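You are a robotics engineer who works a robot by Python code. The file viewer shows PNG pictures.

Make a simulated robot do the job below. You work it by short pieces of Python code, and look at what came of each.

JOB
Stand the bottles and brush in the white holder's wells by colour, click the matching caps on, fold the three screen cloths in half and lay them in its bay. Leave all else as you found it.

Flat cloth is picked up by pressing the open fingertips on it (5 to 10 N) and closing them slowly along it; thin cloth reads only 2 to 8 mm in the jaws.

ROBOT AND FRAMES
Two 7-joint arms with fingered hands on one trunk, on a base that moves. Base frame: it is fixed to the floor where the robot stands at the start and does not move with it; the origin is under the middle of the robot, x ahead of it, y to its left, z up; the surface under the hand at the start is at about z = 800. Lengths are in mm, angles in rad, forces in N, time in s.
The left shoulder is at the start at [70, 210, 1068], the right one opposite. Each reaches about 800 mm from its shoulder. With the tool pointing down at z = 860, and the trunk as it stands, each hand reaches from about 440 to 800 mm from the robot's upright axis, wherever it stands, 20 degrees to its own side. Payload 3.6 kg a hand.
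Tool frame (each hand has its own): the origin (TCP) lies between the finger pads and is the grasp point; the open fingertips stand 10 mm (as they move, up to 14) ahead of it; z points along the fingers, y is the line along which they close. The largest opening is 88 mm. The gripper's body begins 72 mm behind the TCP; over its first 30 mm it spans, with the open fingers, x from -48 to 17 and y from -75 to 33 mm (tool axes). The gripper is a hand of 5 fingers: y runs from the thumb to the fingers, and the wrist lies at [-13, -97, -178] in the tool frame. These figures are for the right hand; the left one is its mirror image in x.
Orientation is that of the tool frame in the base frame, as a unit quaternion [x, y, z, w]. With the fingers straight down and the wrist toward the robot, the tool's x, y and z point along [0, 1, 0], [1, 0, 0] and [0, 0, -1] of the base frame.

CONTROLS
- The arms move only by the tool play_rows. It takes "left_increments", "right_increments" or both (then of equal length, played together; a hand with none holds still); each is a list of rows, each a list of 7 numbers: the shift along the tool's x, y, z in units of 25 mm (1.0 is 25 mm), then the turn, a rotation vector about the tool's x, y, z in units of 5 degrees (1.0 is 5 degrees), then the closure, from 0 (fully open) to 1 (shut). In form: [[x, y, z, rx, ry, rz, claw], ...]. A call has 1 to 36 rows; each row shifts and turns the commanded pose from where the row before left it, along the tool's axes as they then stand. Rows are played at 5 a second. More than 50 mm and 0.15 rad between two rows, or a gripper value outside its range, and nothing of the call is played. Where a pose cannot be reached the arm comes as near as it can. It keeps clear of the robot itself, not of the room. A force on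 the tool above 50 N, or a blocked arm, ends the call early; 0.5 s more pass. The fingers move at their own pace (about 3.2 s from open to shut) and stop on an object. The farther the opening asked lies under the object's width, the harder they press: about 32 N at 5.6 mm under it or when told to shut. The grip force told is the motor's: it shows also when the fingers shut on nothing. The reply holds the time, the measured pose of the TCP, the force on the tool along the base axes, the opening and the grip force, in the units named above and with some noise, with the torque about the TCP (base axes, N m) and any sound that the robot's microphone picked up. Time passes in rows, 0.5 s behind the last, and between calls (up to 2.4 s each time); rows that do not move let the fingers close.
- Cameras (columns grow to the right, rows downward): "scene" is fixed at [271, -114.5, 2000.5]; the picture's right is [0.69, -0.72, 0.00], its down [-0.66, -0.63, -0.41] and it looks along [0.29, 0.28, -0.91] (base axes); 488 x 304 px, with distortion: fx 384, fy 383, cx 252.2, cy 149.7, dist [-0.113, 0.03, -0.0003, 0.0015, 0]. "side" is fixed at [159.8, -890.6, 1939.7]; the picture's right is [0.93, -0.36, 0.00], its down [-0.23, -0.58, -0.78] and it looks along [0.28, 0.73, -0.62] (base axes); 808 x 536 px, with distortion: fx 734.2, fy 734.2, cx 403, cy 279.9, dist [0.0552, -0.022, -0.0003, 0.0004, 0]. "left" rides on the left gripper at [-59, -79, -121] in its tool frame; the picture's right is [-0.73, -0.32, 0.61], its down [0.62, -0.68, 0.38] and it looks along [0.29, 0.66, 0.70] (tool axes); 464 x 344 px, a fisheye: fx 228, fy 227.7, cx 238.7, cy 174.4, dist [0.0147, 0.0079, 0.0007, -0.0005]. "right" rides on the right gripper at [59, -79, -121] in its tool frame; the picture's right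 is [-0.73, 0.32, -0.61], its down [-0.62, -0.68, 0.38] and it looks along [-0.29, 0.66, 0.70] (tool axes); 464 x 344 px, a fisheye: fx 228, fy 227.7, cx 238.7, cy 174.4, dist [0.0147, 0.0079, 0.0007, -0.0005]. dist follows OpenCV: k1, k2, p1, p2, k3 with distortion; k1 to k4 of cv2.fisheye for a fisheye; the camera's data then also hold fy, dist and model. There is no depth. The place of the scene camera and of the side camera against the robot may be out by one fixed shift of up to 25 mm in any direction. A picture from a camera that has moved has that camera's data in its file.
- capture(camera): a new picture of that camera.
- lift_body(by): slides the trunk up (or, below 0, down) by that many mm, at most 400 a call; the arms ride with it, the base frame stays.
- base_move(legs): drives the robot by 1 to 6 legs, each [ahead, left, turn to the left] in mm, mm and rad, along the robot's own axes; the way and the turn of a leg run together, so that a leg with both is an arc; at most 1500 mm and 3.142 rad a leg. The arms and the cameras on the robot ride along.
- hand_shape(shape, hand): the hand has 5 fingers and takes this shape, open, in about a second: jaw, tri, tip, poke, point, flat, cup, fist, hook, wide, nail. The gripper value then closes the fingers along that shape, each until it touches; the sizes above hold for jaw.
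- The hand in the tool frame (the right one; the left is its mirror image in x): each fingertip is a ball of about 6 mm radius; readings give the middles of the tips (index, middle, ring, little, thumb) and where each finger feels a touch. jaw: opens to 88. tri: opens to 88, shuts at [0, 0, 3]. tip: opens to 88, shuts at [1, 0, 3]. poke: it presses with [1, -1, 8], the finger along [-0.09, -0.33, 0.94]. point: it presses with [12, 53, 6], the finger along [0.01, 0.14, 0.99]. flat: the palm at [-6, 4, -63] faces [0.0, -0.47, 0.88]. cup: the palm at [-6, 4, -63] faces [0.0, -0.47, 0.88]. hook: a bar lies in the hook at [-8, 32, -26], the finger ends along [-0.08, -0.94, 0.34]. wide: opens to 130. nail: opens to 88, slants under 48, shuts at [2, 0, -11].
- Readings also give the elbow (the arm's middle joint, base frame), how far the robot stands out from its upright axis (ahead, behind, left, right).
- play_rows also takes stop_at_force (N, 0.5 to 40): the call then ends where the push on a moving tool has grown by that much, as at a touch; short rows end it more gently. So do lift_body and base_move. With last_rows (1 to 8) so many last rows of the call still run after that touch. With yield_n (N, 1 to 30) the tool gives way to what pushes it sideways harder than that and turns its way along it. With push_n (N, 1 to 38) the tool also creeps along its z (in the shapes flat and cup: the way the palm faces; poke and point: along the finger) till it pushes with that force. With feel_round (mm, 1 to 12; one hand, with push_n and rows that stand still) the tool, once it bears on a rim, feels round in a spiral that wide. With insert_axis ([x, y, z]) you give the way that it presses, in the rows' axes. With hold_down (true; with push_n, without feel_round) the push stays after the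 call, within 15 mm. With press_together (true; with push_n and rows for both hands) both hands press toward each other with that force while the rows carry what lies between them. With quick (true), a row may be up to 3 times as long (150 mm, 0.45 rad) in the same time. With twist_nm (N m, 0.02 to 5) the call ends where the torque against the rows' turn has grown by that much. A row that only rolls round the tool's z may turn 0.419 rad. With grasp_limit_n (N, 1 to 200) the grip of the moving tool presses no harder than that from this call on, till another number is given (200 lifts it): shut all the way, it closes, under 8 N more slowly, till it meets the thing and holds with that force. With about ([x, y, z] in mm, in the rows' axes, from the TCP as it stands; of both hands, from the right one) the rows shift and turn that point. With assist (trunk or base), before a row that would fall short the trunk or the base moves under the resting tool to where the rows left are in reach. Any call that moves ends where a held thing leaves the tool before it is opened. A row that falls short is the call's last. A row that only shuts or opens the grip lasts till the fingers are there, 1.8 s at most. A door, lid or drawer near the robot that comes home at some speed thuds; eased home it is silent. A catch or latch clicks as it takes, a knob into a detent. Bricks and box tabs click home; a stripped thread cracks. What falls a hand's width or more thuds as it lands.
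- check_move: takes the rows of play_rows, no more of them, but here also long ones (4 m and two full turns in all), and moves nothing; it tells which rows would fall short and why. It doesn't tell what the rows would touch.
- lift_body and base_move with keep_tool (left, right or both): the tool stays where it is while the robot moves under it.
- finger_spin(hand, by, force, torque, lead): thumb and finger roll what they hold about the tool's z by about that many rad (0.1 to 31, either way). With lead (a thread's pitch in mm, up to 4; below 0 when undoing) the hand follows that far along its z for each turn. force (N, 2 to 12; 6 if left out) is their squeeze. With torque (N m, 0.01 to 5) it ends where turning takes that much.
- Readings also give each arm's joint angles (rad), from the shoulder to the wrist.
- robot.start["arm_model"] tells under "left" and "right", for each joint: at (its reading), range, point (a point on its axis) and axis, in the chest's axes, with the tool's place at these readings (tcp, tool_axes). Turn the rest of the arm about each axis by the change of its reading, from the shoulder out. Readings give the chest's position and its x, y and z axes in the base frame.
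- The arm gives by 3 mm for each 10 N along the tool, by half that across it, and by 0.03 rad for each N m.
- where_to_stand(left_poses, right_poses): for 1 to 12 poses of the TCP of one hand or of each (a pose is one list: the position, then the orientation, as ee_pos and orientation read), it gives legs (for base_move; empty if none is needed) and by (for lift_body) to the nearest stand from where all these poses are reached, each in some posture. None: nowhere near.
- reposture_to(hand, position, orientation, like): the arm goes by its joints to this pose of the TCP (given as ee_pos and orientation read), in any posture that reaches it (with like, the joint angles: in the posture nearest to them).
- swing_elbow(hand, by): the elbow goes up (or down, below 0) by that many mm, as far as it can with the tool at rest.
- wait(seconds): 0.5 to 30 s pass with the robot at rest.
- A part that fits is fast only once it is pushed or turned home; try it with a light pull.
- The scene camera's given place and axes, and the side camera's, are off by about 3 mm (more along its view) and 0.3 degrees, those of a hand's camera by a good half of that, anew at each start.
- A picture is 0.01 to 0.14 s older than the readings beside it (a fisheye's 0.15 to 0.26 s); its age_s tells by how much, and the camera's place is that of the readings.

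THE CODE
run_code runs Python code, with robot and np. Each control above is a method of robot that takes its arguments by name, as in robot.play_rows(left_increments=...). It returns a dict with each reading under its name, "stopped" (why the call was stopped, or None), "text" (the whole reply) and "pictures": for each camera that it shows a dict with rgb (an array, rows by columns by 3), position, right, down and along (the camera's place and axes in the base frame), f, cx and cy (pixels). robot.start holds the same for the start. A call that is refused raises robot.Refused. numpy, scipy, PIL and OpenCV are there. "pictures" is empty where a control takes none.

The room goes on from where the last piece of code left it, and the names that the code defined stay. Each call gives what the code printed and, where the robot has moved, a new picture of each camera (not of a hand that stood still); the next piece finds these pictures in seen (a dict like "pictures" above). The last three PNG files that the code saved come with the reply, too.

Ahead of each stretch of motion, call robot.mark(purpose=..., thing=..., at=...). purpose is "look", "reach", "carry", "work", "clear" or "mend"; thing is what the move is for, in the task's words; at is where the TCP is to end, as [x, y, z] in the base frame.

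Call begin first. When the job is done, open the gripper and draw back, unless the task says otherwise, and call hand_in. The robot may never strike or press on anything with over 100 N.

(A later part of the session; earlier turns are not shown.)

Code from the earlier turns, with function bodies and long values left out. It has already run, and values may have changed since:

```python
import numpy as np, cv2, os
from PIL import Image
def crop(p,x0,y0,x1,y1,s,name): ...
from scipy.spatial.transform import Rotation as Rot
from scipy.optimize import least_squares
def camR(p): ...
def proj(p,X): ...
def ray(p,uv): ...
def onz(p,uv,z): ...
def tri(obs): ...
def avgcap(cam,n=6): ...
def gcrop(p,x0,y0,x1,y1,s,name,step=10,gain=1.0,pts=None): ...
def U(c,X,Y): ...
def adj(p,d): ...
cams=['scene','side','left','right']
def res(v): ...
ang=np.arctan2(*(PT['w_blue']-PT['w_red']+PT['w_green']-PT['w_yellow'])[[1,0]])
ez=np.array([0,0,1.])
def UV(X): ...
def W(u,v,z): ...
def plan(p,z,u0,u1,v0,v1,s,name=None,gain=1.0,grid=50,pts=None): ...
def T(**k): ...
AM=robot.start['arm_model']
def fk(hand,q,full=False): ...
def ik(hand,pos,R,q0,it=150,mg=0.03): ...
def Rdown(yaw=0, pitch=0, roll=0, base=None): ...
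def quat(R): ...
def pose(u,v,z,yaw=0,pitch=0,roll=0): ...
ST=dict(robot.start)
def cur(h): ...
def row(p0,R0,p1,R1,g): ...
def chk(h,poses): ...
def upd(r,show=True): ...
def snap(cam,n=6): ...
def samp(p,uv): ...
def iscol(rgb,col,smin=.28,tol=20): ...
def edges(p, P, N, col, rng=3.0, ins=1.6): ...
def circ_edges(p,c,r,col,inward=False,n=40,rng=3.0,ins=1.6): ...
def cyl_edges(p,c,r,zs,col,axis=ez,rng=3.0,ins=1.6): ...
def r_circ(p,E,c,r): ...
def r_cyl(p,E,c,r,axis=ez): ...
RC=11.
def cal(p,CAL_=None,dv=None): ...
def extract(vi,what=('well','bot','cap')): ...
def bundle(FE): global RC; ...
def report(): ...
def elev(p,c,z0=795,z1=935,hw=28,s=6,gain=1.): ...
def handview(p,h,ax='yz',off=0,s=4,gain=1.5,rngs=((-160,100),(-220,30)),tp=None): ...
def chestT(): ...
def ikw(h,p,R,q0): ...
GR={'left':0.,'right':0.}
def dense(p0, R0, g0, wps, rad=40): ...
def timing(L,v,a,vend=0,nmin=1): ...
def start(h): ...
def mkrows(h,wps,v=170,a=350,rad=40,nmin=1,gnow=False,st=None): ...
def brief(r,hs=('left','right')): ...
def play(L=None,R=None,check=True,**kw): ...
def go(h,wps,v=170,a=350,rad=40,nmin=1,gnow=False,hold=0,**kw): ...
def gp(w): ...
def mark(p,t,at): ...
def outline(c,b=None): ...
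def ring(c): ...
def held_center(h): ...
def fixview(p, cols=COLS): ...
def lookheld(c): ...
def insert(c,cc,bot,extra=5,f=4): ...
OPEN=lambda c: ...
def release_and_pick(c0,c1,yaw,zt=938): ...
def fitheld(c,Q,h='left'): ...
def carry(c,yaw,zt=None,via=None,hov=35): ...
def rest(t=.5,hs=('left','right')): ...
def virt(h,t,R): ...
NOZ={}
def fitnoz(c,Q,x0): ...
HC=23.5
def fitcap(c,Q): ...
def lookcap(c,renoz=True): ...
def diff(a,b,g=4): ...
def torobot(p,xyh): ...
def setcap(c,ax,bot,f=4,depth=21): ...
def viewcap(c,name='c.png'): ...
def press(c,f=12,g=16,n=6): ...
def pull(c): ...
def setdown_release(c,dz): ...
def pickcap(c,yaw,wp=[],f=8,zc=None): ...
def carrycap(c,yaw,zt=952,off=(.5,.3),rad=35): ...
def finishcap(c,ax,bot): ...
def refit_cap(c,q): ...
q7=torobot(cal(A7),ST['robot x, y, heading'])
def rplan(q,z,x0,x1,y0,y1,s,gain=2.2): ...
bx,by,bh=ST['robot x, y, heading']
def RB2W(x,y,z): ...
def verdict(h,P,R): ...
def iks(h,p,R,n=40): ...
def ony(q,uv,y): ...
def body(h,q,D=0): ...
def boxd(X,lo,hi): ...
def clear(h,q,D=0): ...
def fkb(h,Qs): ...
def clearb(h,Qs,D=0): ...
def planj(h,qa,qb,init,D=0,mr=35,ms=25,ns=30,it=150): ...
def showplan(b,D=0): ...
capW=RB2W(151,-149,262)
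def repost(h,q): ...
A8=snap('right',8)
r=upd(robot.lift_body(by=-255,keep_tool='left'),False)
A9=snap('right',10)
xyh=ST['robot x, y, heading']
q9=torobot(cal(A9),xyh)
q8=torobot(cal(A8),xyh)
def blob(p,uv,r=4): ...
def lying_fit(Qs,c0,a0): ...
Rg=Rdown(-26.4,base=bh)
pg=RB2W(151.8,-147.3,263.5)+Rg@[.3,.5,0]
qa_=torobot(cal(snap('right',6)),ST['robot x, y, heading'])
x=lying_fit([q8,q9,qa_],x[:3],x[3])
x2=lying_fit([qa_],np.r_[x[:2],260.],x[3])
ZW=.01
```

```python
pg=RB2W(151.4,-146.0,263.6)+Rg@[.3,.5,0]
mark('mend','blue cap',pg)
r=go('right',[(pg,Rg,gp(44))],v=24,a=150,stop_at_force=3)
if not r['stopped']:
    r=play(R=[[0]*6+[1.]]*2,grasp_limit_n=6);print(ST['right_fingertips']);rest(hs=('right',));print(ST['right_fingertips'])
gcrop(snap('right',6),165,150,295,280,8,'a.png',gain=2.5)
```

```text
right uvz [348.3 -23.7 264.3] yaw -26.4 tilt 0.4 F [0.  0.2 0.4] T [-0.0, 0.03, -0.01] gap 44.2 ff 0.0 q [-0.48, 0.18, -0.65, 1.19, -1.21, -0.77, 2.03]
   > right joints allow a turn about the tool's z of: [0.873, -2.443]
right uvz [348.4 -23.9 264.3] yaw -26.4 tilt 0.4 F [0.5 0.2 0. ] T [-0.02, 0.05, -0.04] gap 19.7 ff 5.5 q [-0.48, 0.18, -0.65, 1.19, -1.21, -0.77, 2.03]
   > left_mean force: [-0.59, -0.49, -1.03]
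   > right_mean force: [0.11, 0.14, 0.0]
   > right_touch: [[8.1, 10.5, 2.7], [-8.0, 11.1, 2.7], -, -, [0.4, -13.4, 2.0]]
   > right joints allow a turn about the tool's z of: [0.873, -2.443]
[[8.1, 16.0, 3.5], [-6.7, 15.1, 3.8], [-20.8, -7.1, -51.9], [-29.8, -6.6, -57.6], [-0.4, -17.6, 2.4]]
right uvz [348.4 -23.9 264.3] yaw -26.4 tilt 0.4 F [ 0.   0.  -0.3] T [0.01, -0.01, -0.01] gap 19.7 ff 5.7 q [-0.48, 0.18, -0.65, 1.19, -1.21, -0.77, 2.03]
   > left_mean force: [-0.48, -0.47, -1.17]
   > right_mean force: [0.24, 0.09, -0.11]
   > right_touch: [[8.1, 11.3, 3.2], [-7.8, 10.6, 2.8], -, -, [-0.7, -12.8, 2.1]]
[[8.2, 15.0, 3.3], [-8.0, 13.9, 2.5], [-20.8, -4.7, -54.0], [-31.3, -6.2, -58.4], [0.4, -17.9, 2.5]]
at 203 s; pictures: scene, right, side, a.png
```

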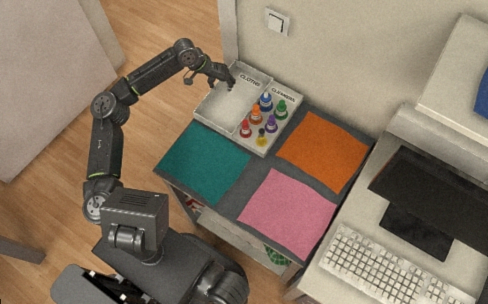

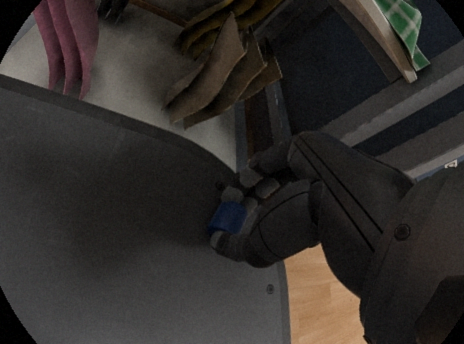

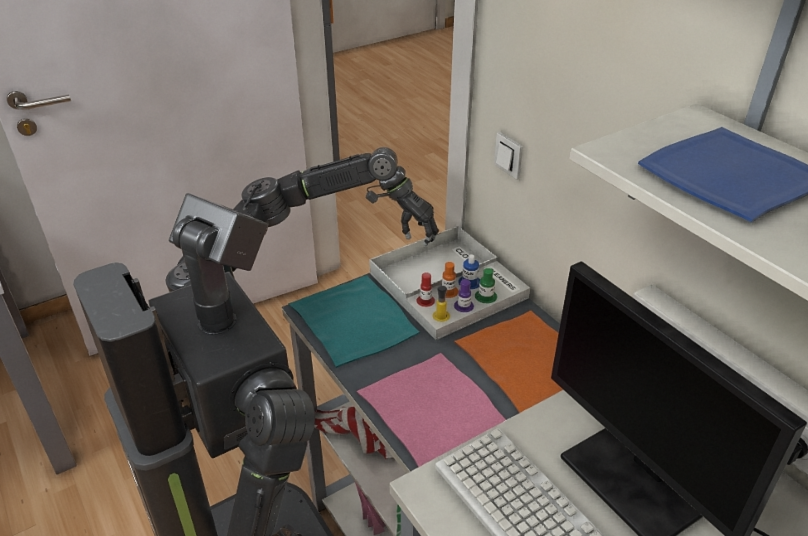

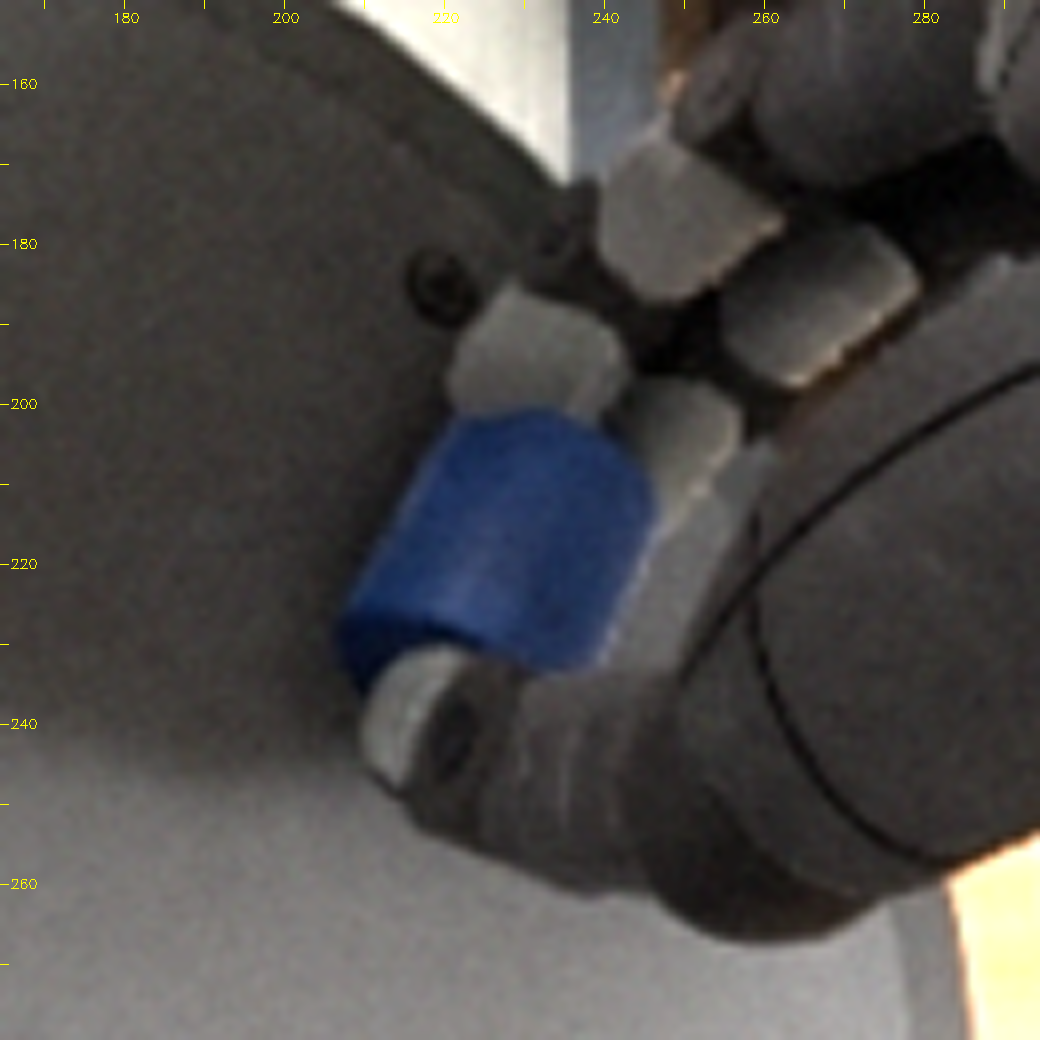

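```python
mark('mend','blue cap',W(620,62,818))
r=go('right',[(RB2W(148,-147,315),Rg,1.)],v=70);print(ST['right_fingertips'])
assert not r['stopped'] and ST['right_finger_gap']>18
qa=np.array(ST['right_joint angles']);D=-150
def ikD(h,P,R,q0,D):
    x,y,hd=ST['robot x, y, heading'];Rz=Rot.from_euler('z',-hd).as_matrix()
    return ik(h,Rz@(P-[x,y,0])-[3,0,1067.5-D],Rz@R,np.array(q0,float))
qb,e=ikD('right',W(620,62,930),Rdown(45),[1.3,.7,-1.6,2,1.3,-.9,.6],D);print(qb.round(2),e)
print(ikD('right',W(620,62,817),Rdown(45),qb,D))
out=[]
for init in([[-.96,.74,-.6,2.36,-.5,-.5,1.3],[.9,1.,-1.1,2.1,.6,-.6,.9]],[[-.96,.74,-.6,2.36,-1.,-.5,1.],[.6,.8,-1.1,2.3,0,-.3,.7]],[[-.9,.7,-.8,2.3,0,-.6,1.3]]):
    out.append(planj('right',qa,qb,init,D=D,it=100));showplan(out[-1],D)
# left hand: pick with a lean and place on the nozzle
for ro in(10,20,30):
    q1,e1=ikD('left',W(620,62,815),Rdown(-45,0,ro),ST['left_joint angles'],D)
    for yw in(0,-15,-30):
        q2,e2=ikD('left',NOZ['blue']+[0,0,15],Rdown(yw,0,ro-90),q1,D);print(ro,yw,q1.round(2).tolist(),round(e1,1),q2.round(2).tolist(),round(e2,1))
```

```text
right uvz [343.8 -25.4 314.3] yaw -26.7 tilt 0.2 F [-0.1  0.3 -0.9] T [-0.04, -0.06, -0.05] gap 19.6 ff 6.0 q [-0.61, 0.24, -0.62, 1.49, -1.1, -0.85, 1.84]
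   > right_touch: [[7.6, 11.6, 3.4], [-7.4, 10.7, 3.7], -, -, [-0.2, -13.4, 2.1]]
   > right joints allow a turn about the tool's z of: [0.524, -5.236]
[[8.2, 15.0, 3.3], [-8.0, 13.9, 2.5], [-20.8, -4.7, -54.0], [-30.9, -5.3, -59.3], [0.4, -17.9, 2.5]]
[ 1.2  0.8 -1.6  2.2  0.8 -1.   0.8] 0.0006451176905705099
(array([ 1. ,  0.8, -1.7,  2. ,  0.5, -0.8,  0.8]), np.float64(0.00032601775679080576))
[  3.6  34.6  62.9  22.5   0.1 582. ]
   [-0.61, 0.24, -0.62, 1.49, -1.1, -0.85, 1.84] [ 151. -149.  570.] [ -84. -267.  956.] [ 0.  0. -1.]
   [-0.83, 0.63, -0.69, 2.41, -0.48, -0.78, 1.34] [153. -57. 799.] [-106. -376. 1026.] [-0.1  0.5 -0.9]
   [0.12, 0.98, -1.17, 2.44, 0.29, -0.67, 1.0] [219. -26. 854.] [ 106. -450. 1026.] [-0.3  0.5 -0.8]
   [1.24, 0.82, -1.6, 2.2, 0.8, -0.98, 0.76] [424. -59. 930.] [ 288. -417. 1142.] [-0. -0. -1.]
[  3.7  34.6  62.9  23.9   0.1 574.6]
   [-0.61, 0.24, -0.62, 1.49, -1.1, -0.85, 1.84] [ 151. -149.  570.] [ -84. -267.  956.] [ 0.  0. -1.]
   [-0.82, 0.62, -0.76, 2.38, -0.78, -0.6, 1.17] [166. -37. 815.] [-106. -373. 1023.] [ 0.1  0.4 -0.9]
   [0.16, 1.03, -1.18, 2.44, -0.01, -0.55, 0.83] [267. -42. 867.] [ 110. -460. 1040.] [ 0.1  0.4 -0.9]
   [1.24, 0.82, -1.6, 2.2, 0.8, -0.98, 0.76] [424. -59. 930.] [ 288. -417. 1142.] [-0. -0. -1.]
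[  7.   30.8  62.9  72.4  18.9 744.9]
   [-0.61, 0.24, -0.62, 1.49, -1.1, -0.85, 1.84] [ 151. -149.  570.] [ -84. -267.  956.] [ 0.  0. -1.]
   [-1.08, 0.84, -0.59, 2.44, 0.17, -0.18, 1.39] [ 72. -24. 879.] [-108. -430. 1094.] [-0.2  0.9 -0.3]
   [1.24, 0.82, -1.6, 2.2, 0.8, -0.98, 0.76] [424. -59. 930.] [ 288. -417. 1142.] [-0. -0. -1.]
10 0 [0.8, 0.34, -1.49, 1.82, 0.28, -1.18, 0.73] 0.0 [1.12, 0.4, -1.7, 0.8, 0.5, 0.56, 2.28] 0.0
10 -15 [0.8, 0.34, -1.49, 1.82, 0.28, -1.18, 0.73] 0.0 [1.06, 0.12, -0.94, 0.19, 2.53, -1.07, -0.48] 12.0
10 -30 [0.8, 0.34, -1.49, 1.82, 0.28, -1.18, 0.73] 0.0 [1.08, 0.11, -0.77, 0.19, 2.25, -1.22, -0.44] 45.3
20 0 [0.86, 0.28, -1.62, 1.82, 0.16, -1.3, 0.79] 0.0 [0.7, 0.18, -0.37, 0.94, 1.53, -0.75, 0.09] 0.0
20 -15 [0.86, 0.28, -1.62, 1.82, 0.16, -1.3, 0.79] 0.0 [1.09, 0.11, -0.85, 0.2, 2.28, -1.05, -0.46] 1.7
20 -30 [0.86, 0.28, -1.62, 1.82, 0.16, -1.3, 0.79] 0.0 [1.15, 0.12, -1.14, 0.19, 2.49, -1.16, -0.5] 34.9
30 0 [1.19, 0.11, -2.03, 1.79, 0.24, -1.38, 1.14] 0.0 [0.79, 0.33, -0.71, 1.04, 1.5, -0.62, 0.33] 0.0
30 -15 [1.19, 0.11, -2.03, 1.79, 0.24, -1.38, 1.14] 0.0 [0.95, 0.16, -0.51, 0.59, 1.65, -0.99, -0.19] 0.0
30 -30 [1.19, 0.11, -2.03, 1.79, 0.24, -1.38, 1.14] 0.0 [1.17, 0.1, -0.9, 0.19, 2.11, -1.15, -0.5] 23.9
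at 205 s; pictures: scene, right, side
```

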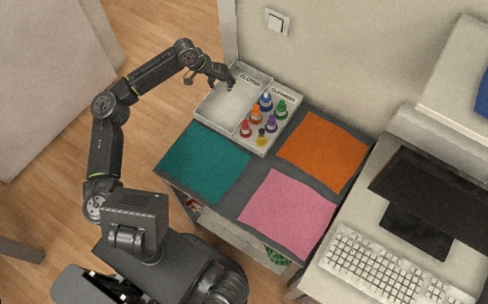

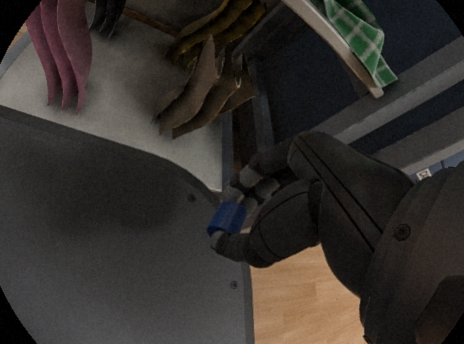

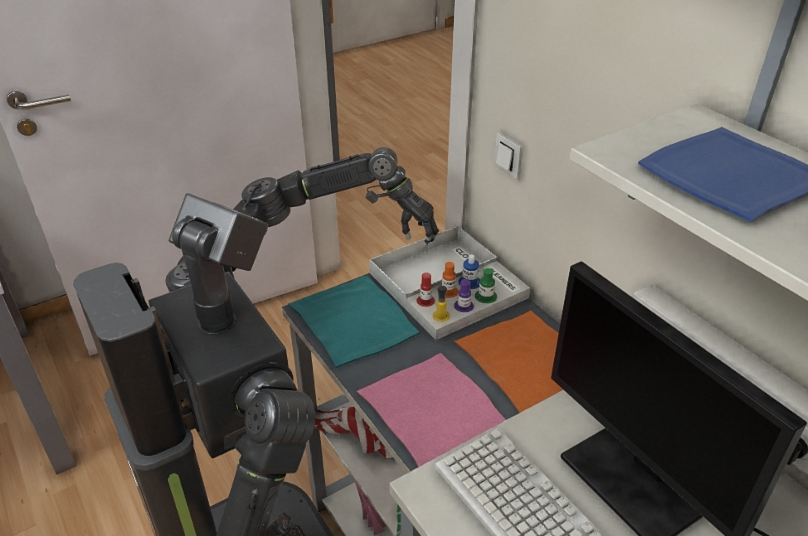

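```python
V=out[0][6]
mark('mend','blue cap',W(620,62,818))
r=upd(robot.lift_body(by=255,keep_tool='left'),False);brief(r);print(ST['chest position'])
for k in(1,2,3):
    assert not r['stopped'] and ST['right_finger_gap']>17
    r=repost('right',V[k])
    assert np.abs(np.array(ST['right_joint angles'])-V[k]).max()<.2
print(ST['right_fingertips'])
```

```text
left uvz [814.2 306.5 894.8] yaw -58.1 tilt 0.1 F [-1.  -0.4 -1.2] T [-0.04, -0.15, 0.03] gap 35.6 ff 0.1 q [1.23, 0.7, -1.45, 1.19, 1.77, -0.84, -0.7]
right uvz [344.6 -25.2 569.1] yaw -26.7 tilt 0.2 F [ 0.3 -0.2 -1. ] T [-0.01, -0.04, -0.01] gap 19.5 ff 6.4 q [-0.61, 0.24, -0.62, 1.49, -1.1, -0.85, 1.84]
   > right_touch: [[7.8, 11.5, 2.6], [-8.0, 10.5, 2.9], -, -, [-0.3, -13.4, 1.6]]
[169.4, 161.2, 1216.5]
right uvz [346.6  66.  797.4] yaw -4.9 tilt 29.9 F [-2.9  2.1 -2.9] T [-0.04, -0.48, -0.33] gap 19.5 ff 5.8 q [-0.86, 0.6, -0.66, 2.42, -0.46, -0.76, 1.29]
   > right_touch: [[7.8, 10.9, 2.4], [-8.0, 9.6, 2.9], -, -, [-0.5, -12.7, 2.0]]
   elbow [  78.9 -245.5 1028. ] chest z 1216.7
right uvz [412.6  96.6 852.4] yaw 32.9 tilt 33.4 F [-5.4  4.2 -2.9] T [-0.14, -0.48, -0.63] gap 20.4 ff 5.9 q [0.1, 0.98, -1.16, 2.45, 0.29, -0.68, 0.99]
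   > right_touch: [[7.2, 10.8, 2.3], [-8.6, 9.9, 2.0], -, -, [-1.4, -14.2, 2.5]]
   elbow [ 294.1 -326.8 1025. ] chest z 1216.4
right uvz [618.9  62.2 927.4] yaw 44.6 tilt 0.2 F [-3.3  2.7 -1.9] T [-0.28, -0.41, -0.29] gap 20.4 ff 5.7 q [1.19, 0.83, -1.55, 2.22, 0.79, -1.0, 0.74]
   > right_touch: [[7.3, 11.2, 2.9], [-8.6, 10.2, 1.6], -, -, [-0.8, -13.4, 1.6]]
   elbow [ 475.9 -295.2 1133. ] chest z 1216.7
[[6.8, 15.4, 3.2], [-6.8, 14.0, 3.2], [-20.8, -4.0, -54.8], [-30.9, -5.5, -58.0], [0.4, -17.9, 2.5]]
at 215 s; pictures: scene, right, side
```

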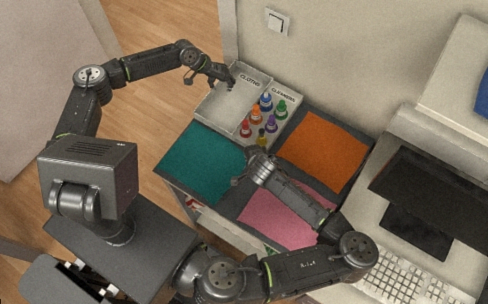

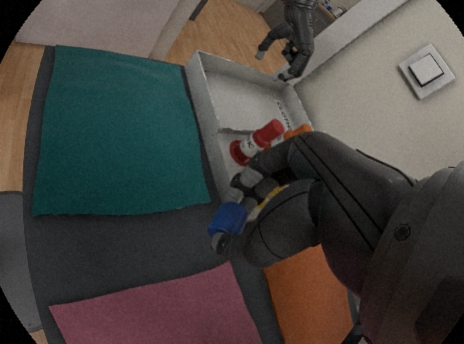

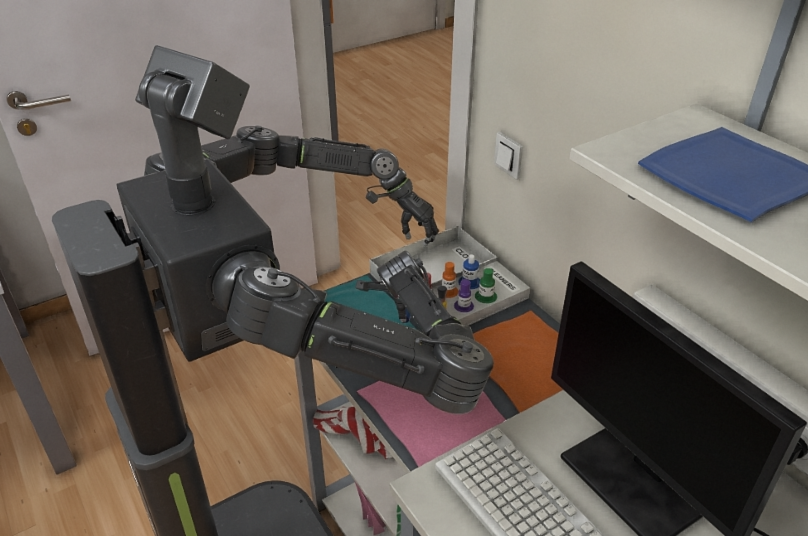

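```python
def margin(h,q): rg=np.array(AM[h]['range']);return np.minimum(q-rg[:,0],rg[:,1]-q).min()
def track(h,poses,q0,D,n=8):
    q=np.array(q0,float);worst=0;mm=9;out=[]
    for (pa,Ra),(pb,Rb) in zip(poses[:-1],poses[1:]):
        rv=Rot.from_matrix(Rb@Ra.T).as_rotvec()
        for t in np.linspace(0,1,n+1)[1:]:
            q,e=ikD(h,pa+(pb-pa)*t,Rot.from_rotvec(rv*t).as_matrix()@Ra,q,D);worst=max(worst,e);mm=min(mm,margin(h,q))
        out.append(q.round(2).tolist())
    return round(worst,1),round(mm,2),out
D=-60;qL,e=ikD('left',*cur('left'),ST['left_joint angles'],D)
for psi in(-45,-65):
  for ro in(15,25):
    for yw in(0,-12):
        Rp=Rdown(psi,0,ro);Rn=Rdown(yw,0,ro-90)
        w,m,o=track('left',[cur('left'),(W(700,200,960),Rdown(-55)),(W(620,62,880),Rp),(W(620,62,815),Rp),(W(640,100,900),Rp),(W(780,180,970),Rdown((psi+yw)/2,0,ro-55)),(NOZ['blue']+[0,0,40],Rn),(NOZ['blue']+[0,0,-5],Rn)],qL,D)
        print(psi,ro,yw,w,m,o[2],o[-1])
```

```text
-45 15 0 0.0 0.03 [1.29, 0.3, -1.77, 2.01, 0.52, -1.3, 1.04] [0.89, 0.45, -0.9, 1.12, 2.02, -0.49, 0.23]
-45 15 -12 0.0 0.03 [1.29, 0.3, -1.77, 2.01, 0.52, -1.3, 1.04] [0.99, 0.34, -0.86, 0.79, 2.22, -0.84, -0.07]
-45 25 0 0.0 0.03 [1.53, 0.13, -2.03, 2.0, 0.54, -1.34, 1.26] [1.1, 0.55, -1.27, 1.19, 2.01, -0.36, 0.42]
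-45 25 -12 0.0 0.03 [1.53, 0.13, -2.03, 2.0, 0.54, -1.34, 1.26] [1.12, 0.43, -1.16, 0.9, 2.27, -0.7, -0.01]
-65 15 0 0.0 0.3 [1.27, 0.4, -1.73, 2.01, 0.61, -1.04, 0.64] [0.92, 0.48, -0.99, 1.12, 2.14, -0.45, 0.18]
-65 15 -12 0.0 0.3 [1.27, 0.4, -1.73, 2.01, 0.61, -1.04, 0.64] [1.02, 0.36, -0.95, 0.79, 2.32, -0.81, -0.1]
-65 25 0 0.0 0.16 [1.27, 0.35, -1.79, 2.05, 0.42, -1.17, 0.69] [1.04, 0.53, -1.14, 1.19, 1.87, -0.42, 0.47]
-65 25 -12 0.0 0.16 [1.27, 0.35, -1.79, 2.05, 0.42, -1.17, 0.69] [1.07, 0.41, -1.04, 0.9, 2.14, -0.74, 0.04]
at 215 s; pictures: none, as the robot has not moved
```

```python
mark('mend','blue cap',W(620,62,816))
r=upd(robot.lift_body(by=-80,keep_tool='left'),False);brief(r,('right',))
go('right',[(W(620,62,824),Rdown(25),1.)],v=110)
r=go('right',[(W(620,62,812),Rdown(25),1.)],v=10,a=100,stop_at_force=3);print(ST['right_fingertips'])
```

```text
right uvz [619.1  61.9 848.5] yaw 44.6 tilt 0.2 F [-3.2  2.5 -1. ] T [-0.31, -0.32, -0.27] gap 20.0 ff 5.9 q [1.2, 0.83, -1.56, 2.22, 0.79, -1.0, 0.74]
   > right_touch: [[7.6, 11.3, 2.6], [-7.5, 9.4, 3.4], -, -, [-0.1, -14.1, 2.0]]
right uvz [619.7  61.9 823.7] yaw 25.3 tilt 0.4 F [-1.6  1.7 -0.9] T [-0.23, -0.19, -0.17] gap 19.6 ff 6.0 q [1.07, 0.75, -1.53, 2.23, 0.52, -1.24, 1.13]
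   > right_touch: [[8.2, 10.7, 2.9], [-9.2, 9.8, 3.0], -, -, [0.2, -13.8, 2.6]]
   > right joints allow a turn about the tool's z of: [0.175, -3.665]
STOPPED: stopped in row 7 (right hand): the force on the tool changed by as much as was asked; the commanded pose now lies on the row's line, as far along as the tool got
right uvz [620.   62.6 816.5] yaw 24.8 tilt 0.3 F [-0.6  0.3 -0.3] T [-0.02, -0.09, -0.06] gap 19.6 ff 5.8 q [1.05, 0.75, -1.53, 2.21, 0.5, -1.23, 1.13]
   > right_touch: [[7.3, 11.2, 3.4], [-8.9, 10.6, 1.2], -, -, [0.5, -12.9, 3.2]]
   > right joints allow a turn about the tool's z of: [0.349, -3.665]
   > stopped in row 7 (right hand): the force on the tool changed by as much as was asked; the commanded pose now lies on the row's line, as far along as the tool got
[[8.4, 15.7, 2.9], [-6.8, 14.0, 3.2], [-20.8, -4.0, -54.8], [-30.9, -5.5, -58.0], [-0.2, -18.2, 3.2]]
at 220 s; pictures: scene, right, side
```

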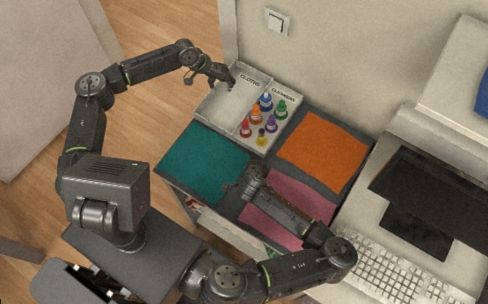

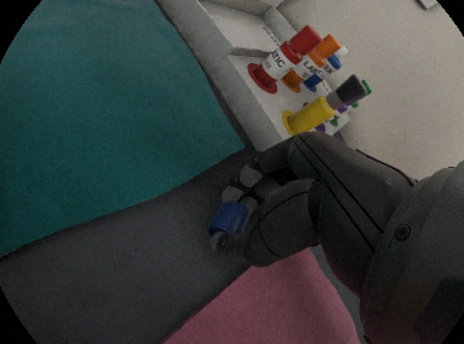

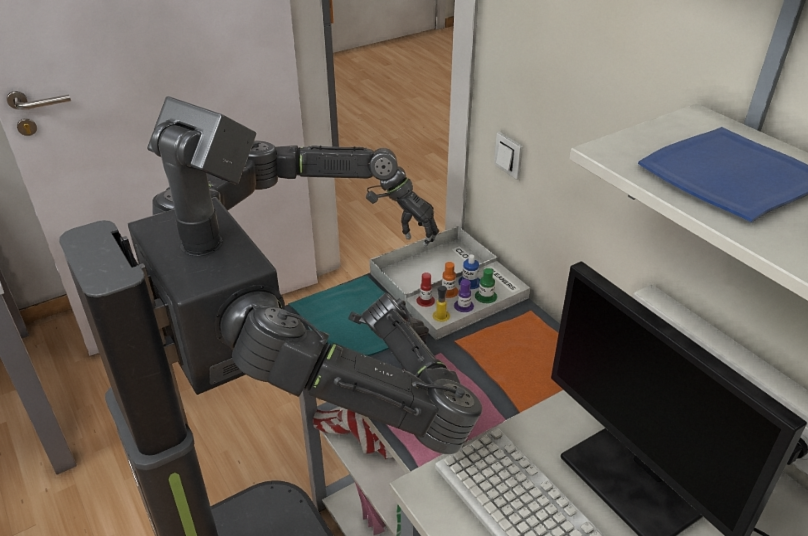

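```python
p,R=cur('right');capL=p+R@[0,-1.3,3.6];mark('mend','blue cap',W(835,-40,905))
play(R=[[0]*6+[gp(44)]])
p,R=cur('right');g=gp(44)
go('right',[(p+[0,0,45],R,g,25),(W(700,-30,910),Rdown(45),g,70),(W(835,-40,905),Rdown(65),g)],v=160)
r=upd(robot.hand_shape(shape='tip',hand='left'),False);GR['left']=0.;print(r['left_fingertips'])
A10={c_:snap(c_,5) for c_ in cams}
gcrop(A10['scene'],215,150,275,205,10,'a.png',gain=1.5,pts=proj(cal(A10['scene']),capL))
gcrop(A10['right'],0,0,330,250,4,'b.png',gain=1.7,pts=proj(cal(A10['right']),np.vstack([capL,NOZ['blue']])))
```

```text
right uvz [620.   62.6 816.6] yaw 24.8 tilt 0.3 F [-0.9 -0.2 -0.2] T [0.04, -0.12, -0.02] gap 44.2 ff 0.1 q [1.05, 0.75, -1.53, 2.21, 0.5, -1.23, 1.13]
   > left_mean force: [-0.75, -0.77, -1.14]
   > right_mean force: [-0.78, 0.01, -0.19]
   > right joints allow a turn about the tool's z of: [0.349, -3.665]
right uvz [835.2 -39.9 905.3] yaw 65.2 tilt 0.3 F [-2.8  1.7 -1.3] T [-0.16, -0.34, -0.21] gap 44.2 ff 0.0 q [1.34, 0.59, -1.3, 1.08, 1.78, -1.11, -0.78]
   > right joints allow a turn about the tool's z of: [2.443, -0.349]
[[-0.1, 47.9, 2.1], [6.6, -3.5, -36.3], [21.0, -6.0, -46.9], [30.8, -6.7, -52.1], [0.3, -50.1, 1.2]]
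at 227 s; pictures: scene, right, left, side, a.png, b.png
```

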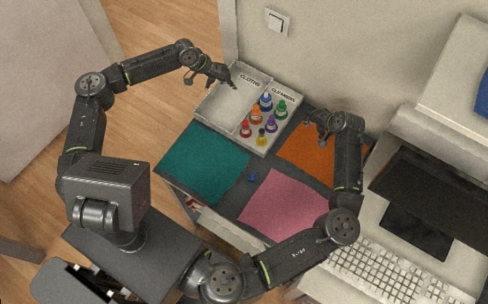

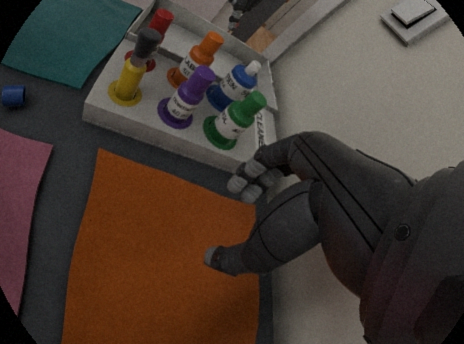

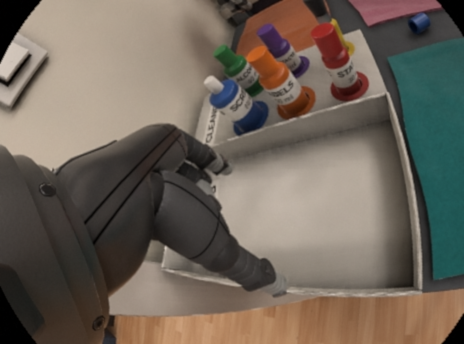

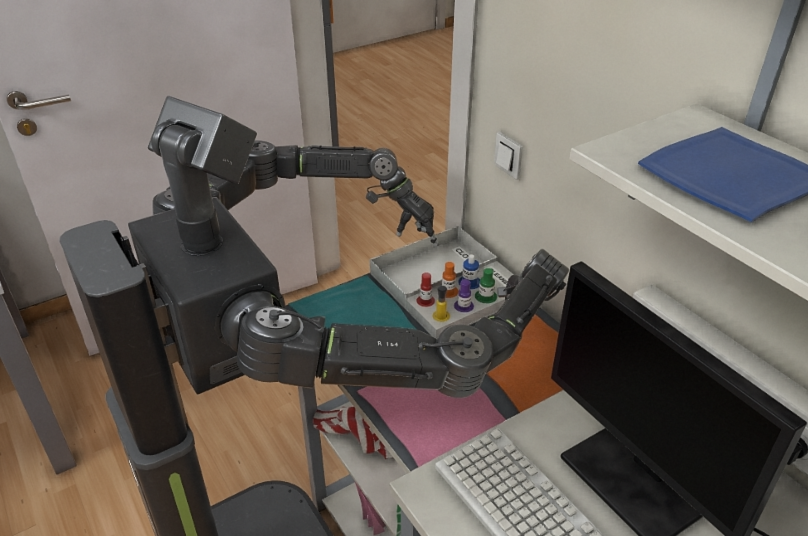

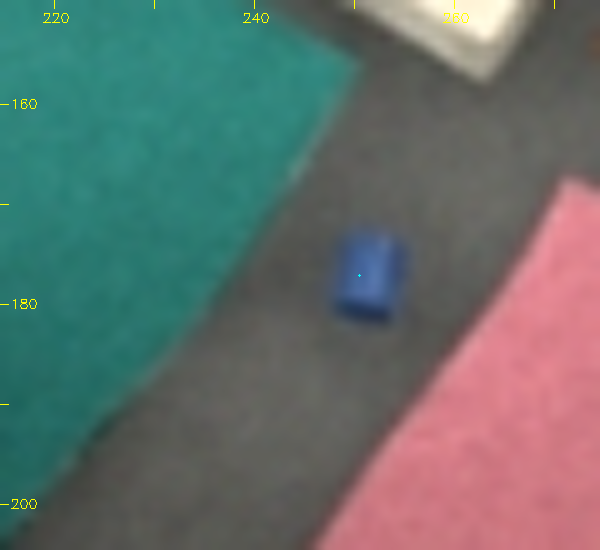

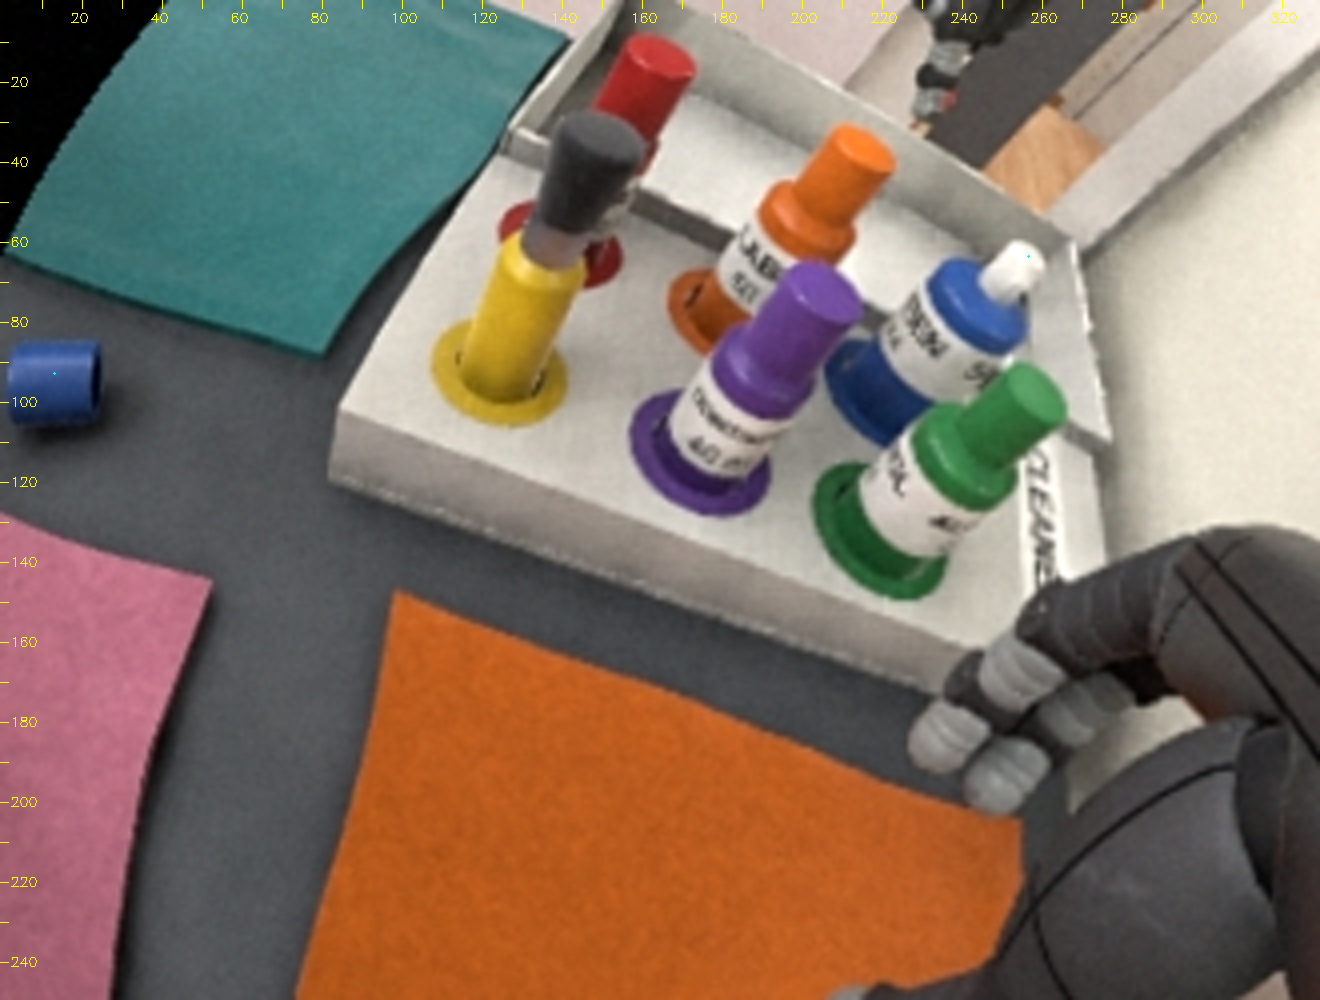

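```python
ZW=1.0
xl=lying_fit([fixview(A10['right']),fixview(A10['left']),cal(A10['scene'])],capL+W(0,-2.5,0),ang+np.radians(25));print(UV(xl[:3]),np.degrees(xl[3]-ang))
psi=np.degrees(xl[3]-ang)-90;Rp=Rdown(psi,0,20);OT=1-38/86.2
hp=xl[:3]-Rp@[0,0,3]+[0,0,30]
mark('mend','blue cap',hp-[0,0,30])
go('left',[(W(760,290,935),Rdown(-60),gp(70),40),(W(640,150,905),Rdown(psi,0,12),OT,60),(hp+[0,0,30],Rp,OT,25),(hp,Rp,OT)],v=160)
rest(hs=('left',));print(ST['left_fingertips'])
ql=cal(snap('left',5));qr2=fixview(snap('right',5))
xl=lying_fit([ql,qr2],xl[:3],xl[3]);print('both',UV(xl[:3]),np.degrees(xl[3]-ang))
ZW=10;x1=lying_fit([ql],np.r_[xl[:2],812.5],xl[3]);print('left only',UV(x1[:3]),np.degrees(x1[3]-ang));ZW=1.
gcrop(ql,190,150,330,290,7,'a.png',gain=1.6,pts=proj(ql,xl[:3]))
```

```text
[619.8  58.6 813.2] 25.50870669319034
left uvz [619.4  57.8 845.4] yaw -64.3 tilt 20.1 F [-1.2 -1.2 -2.3] T [0.01, -0.27, 0.12] gap 37.7 ff 0.1 q [1.27, 0.37, -1.69, 2.07, 0.54, -1.18, 0.65]
   > left joints allow a turn about the tool's z of: [2.443, -0.349]
left uvz [619.2  57.7 845.5] yaw -64.3 tilt 20.1 F [-0.4 -0.7 -2.4] T [-0.04, -0.18, 0.05] gap 37.7 ff 0.1 q [1.27, 0.37, -1.69, 2.07, 0.54, -1.18, 0.65]
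   > left_mean force: [-0.73, -1.14, -2.2]
   > right_mean force: [-2.91, 0.87, -1.11]
[[-0.1, 25.0, 4.3], [8.1, -3.1, -39.3], [21.0, -6.0, -46.9], [30.8, -6.7, -52.1], [0.1, -25.8, 3.2]]
both [618.4  59.2 812. ] 22.422050592866057
left only [617.6  59.4 812.5] 21.295816713378926
at 231 s; pictures: scene, left, side, a.png
```

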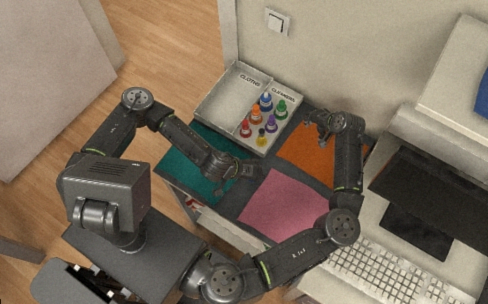

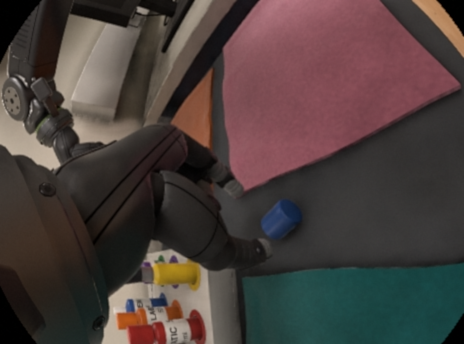

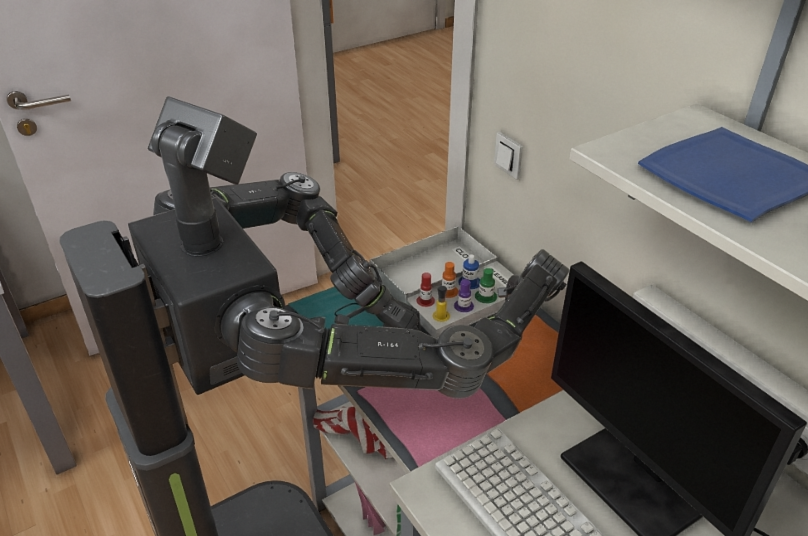

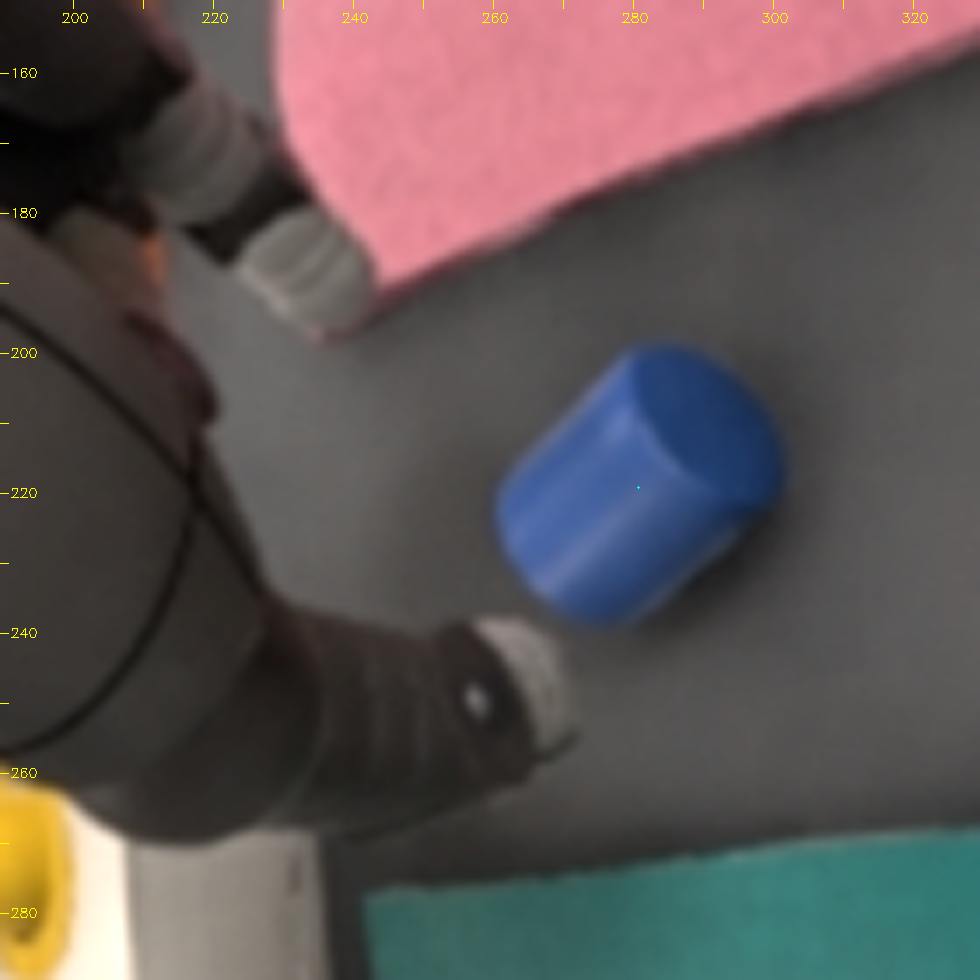

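```python
psi=23.3-90;Rp=Rdown(psi,0,20);axL=W(np.cos(np.radians(23.3)),np.sin(np.radians(23.3)),0)
cL=W(618.5,59.1,812.3);pg=cL-1.2*axL-Rp@[0,-.3,3.1]
mark('mend','blue cap',pg)
rows=mkrows('left',[(pg+[0,0,12],Rp,OT,6),(pg,Rp,OT)],v=50,a=150)
r=play(L=rows+[[0]*6+[OT],[0]*6+[1.],[0]*6+[1.]],grasp_limit_n=5);print(ST['left_fingertips'])
t,R=cur('left');AX_T=-R.T@axL;print('closed-end axis in tool',AX_T.round(2))
if ST['left_finger_gap']>14:
    r=go('left',[(t+[0,0,10],R,1.)],v=40);rest(.8,hs=('left',));print(ST['left_fingertips'])
gcrop(snap('left',5),190,150,330,290,7,'a.png',gain=1.6)
```

```text
left uvz [616.7  58.3 815.3] yaw -66.9 tilt 20.0 F [-0.9 -0.8 -2.5] T [-0.04, -0.24, 0.08] gap 11.8 ff 5.2 q [1.22, 0.38, -1.73, 2.03, 0.48, -1.1, 0.62]
   > left_mean force: [-0.57, -1.22, -2.31]
   > left_touch: [[0.1, 6.6, 3.8], -, -, -, [0.0, -12.9, 3.1]]
   > right_mean force: [-2.9, 0.58, -1.44]
   > left joints allow a turn about the tool's z of: [2.443, -0.349]
[[0.4, 11.1, 4.2], [6.4, -3.2, -44.7], [21.2, -6.0, -50.6], [29.4, -7.0, -56.7], [0.3, -18.7, 1.6]]
closed-end axis in tool [-0.9  0.  -0.3]
at 234 s; pictures: scene, left, side, a.png
```

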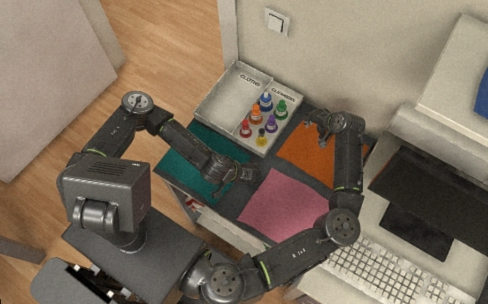

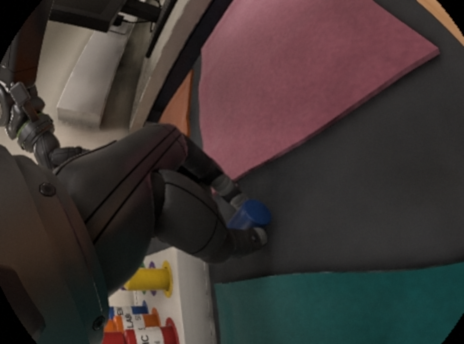

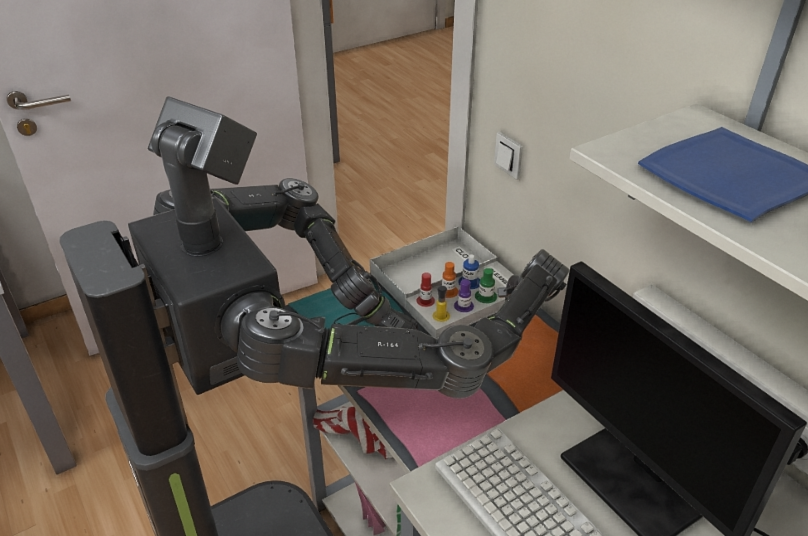

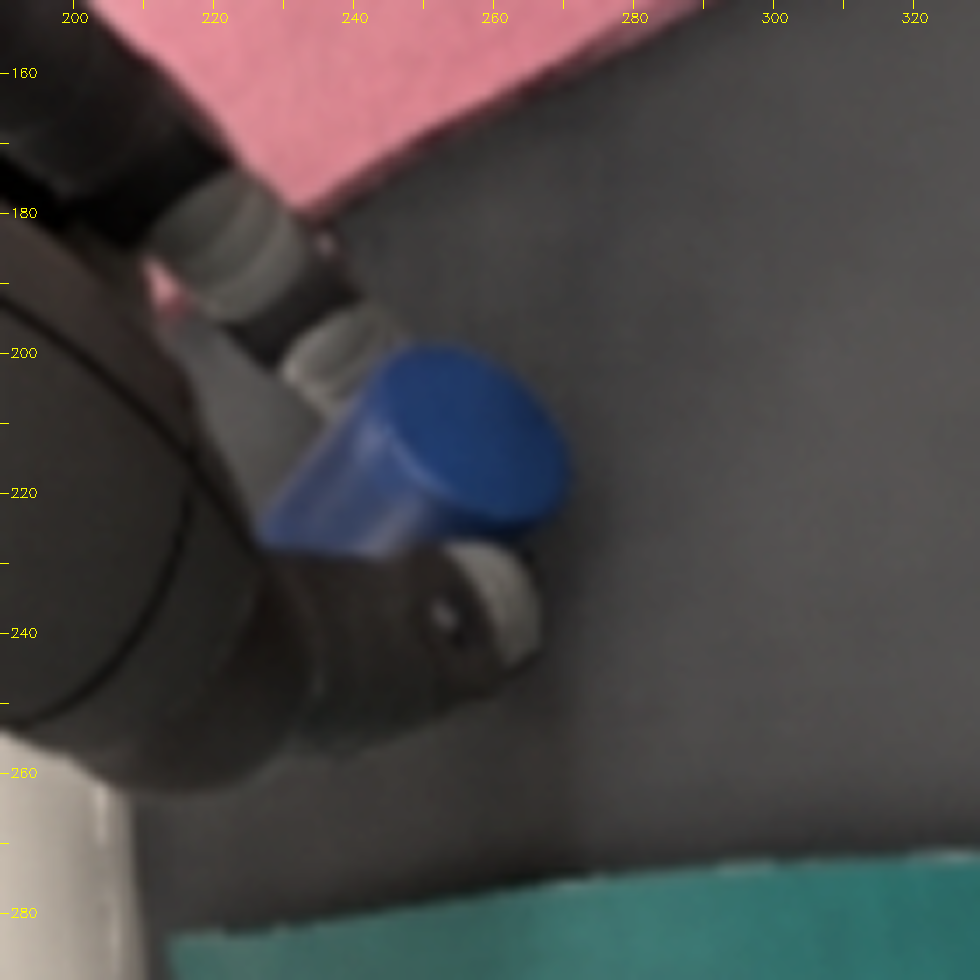

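```python
t,R=cur('left');mark('mend','blue cap',NOZ['blue'])
r=go('left',[(t+[0,0,10],R,1.)],v=40);print(ST['left_fingertips']);rest(.8,hs=('left',));print(ST['left_fingertips'])
gcrop(snap('left',5),190,150,330,290,7,'a.png',gain=1.6)
```

```text
left uvz [616.8  58.4 825.1] yaw -66.9 tilt 20.0 F [-1.1 -1.  -3. ] T [-0.06, -0.28, 0.08] gap 11.8 ff 5.0 q [1.23, 0.38, -1.72, 2.05, 0.51, -1.12, 0.61]
   > left_touch: [[-0.9, 7.2, 4.0], -, -, -, [-0.5, -12.9, 2.8]]
   > left joints allow a turn about the tool's z of: [2.443, -0.349]
[[0.4, 11.1, 4.2], [6.7, -1.7, -47.8], [20.4, -4.7, -53.4], [31.1, -5.7, -57.7], [0.3, -18.7, 1.6]]
left uvz [616.7  58.4 825.1] yaw -66.9 tilt 20.0 F [-0.8 -1.  -3.1] T [-0.06, -0.26, 0.06] gap 11.8 ff 5.4 q [1.23, 0.38, -1.72, 2.05, 0.51, -1.12, 0.61]
   > left_mean force: [-0.93, -1.05, -3.02]
   > left_touch: [[-0.5, 6.7, 3.9], -, -, -, [-1.0, -13.7, 2.8]]
   > right_mean force: [-2.91, 0.59, -1.44]
[[0.4, 11.1, 4.2], [6.7, -1.7, -47.8], [21.4, -3.9, -53.2], [31.1, -5.7, -57.7], [0.3, -18.7, 1.6]]
at 236 s; pictures: scene, left, side, a.png
```

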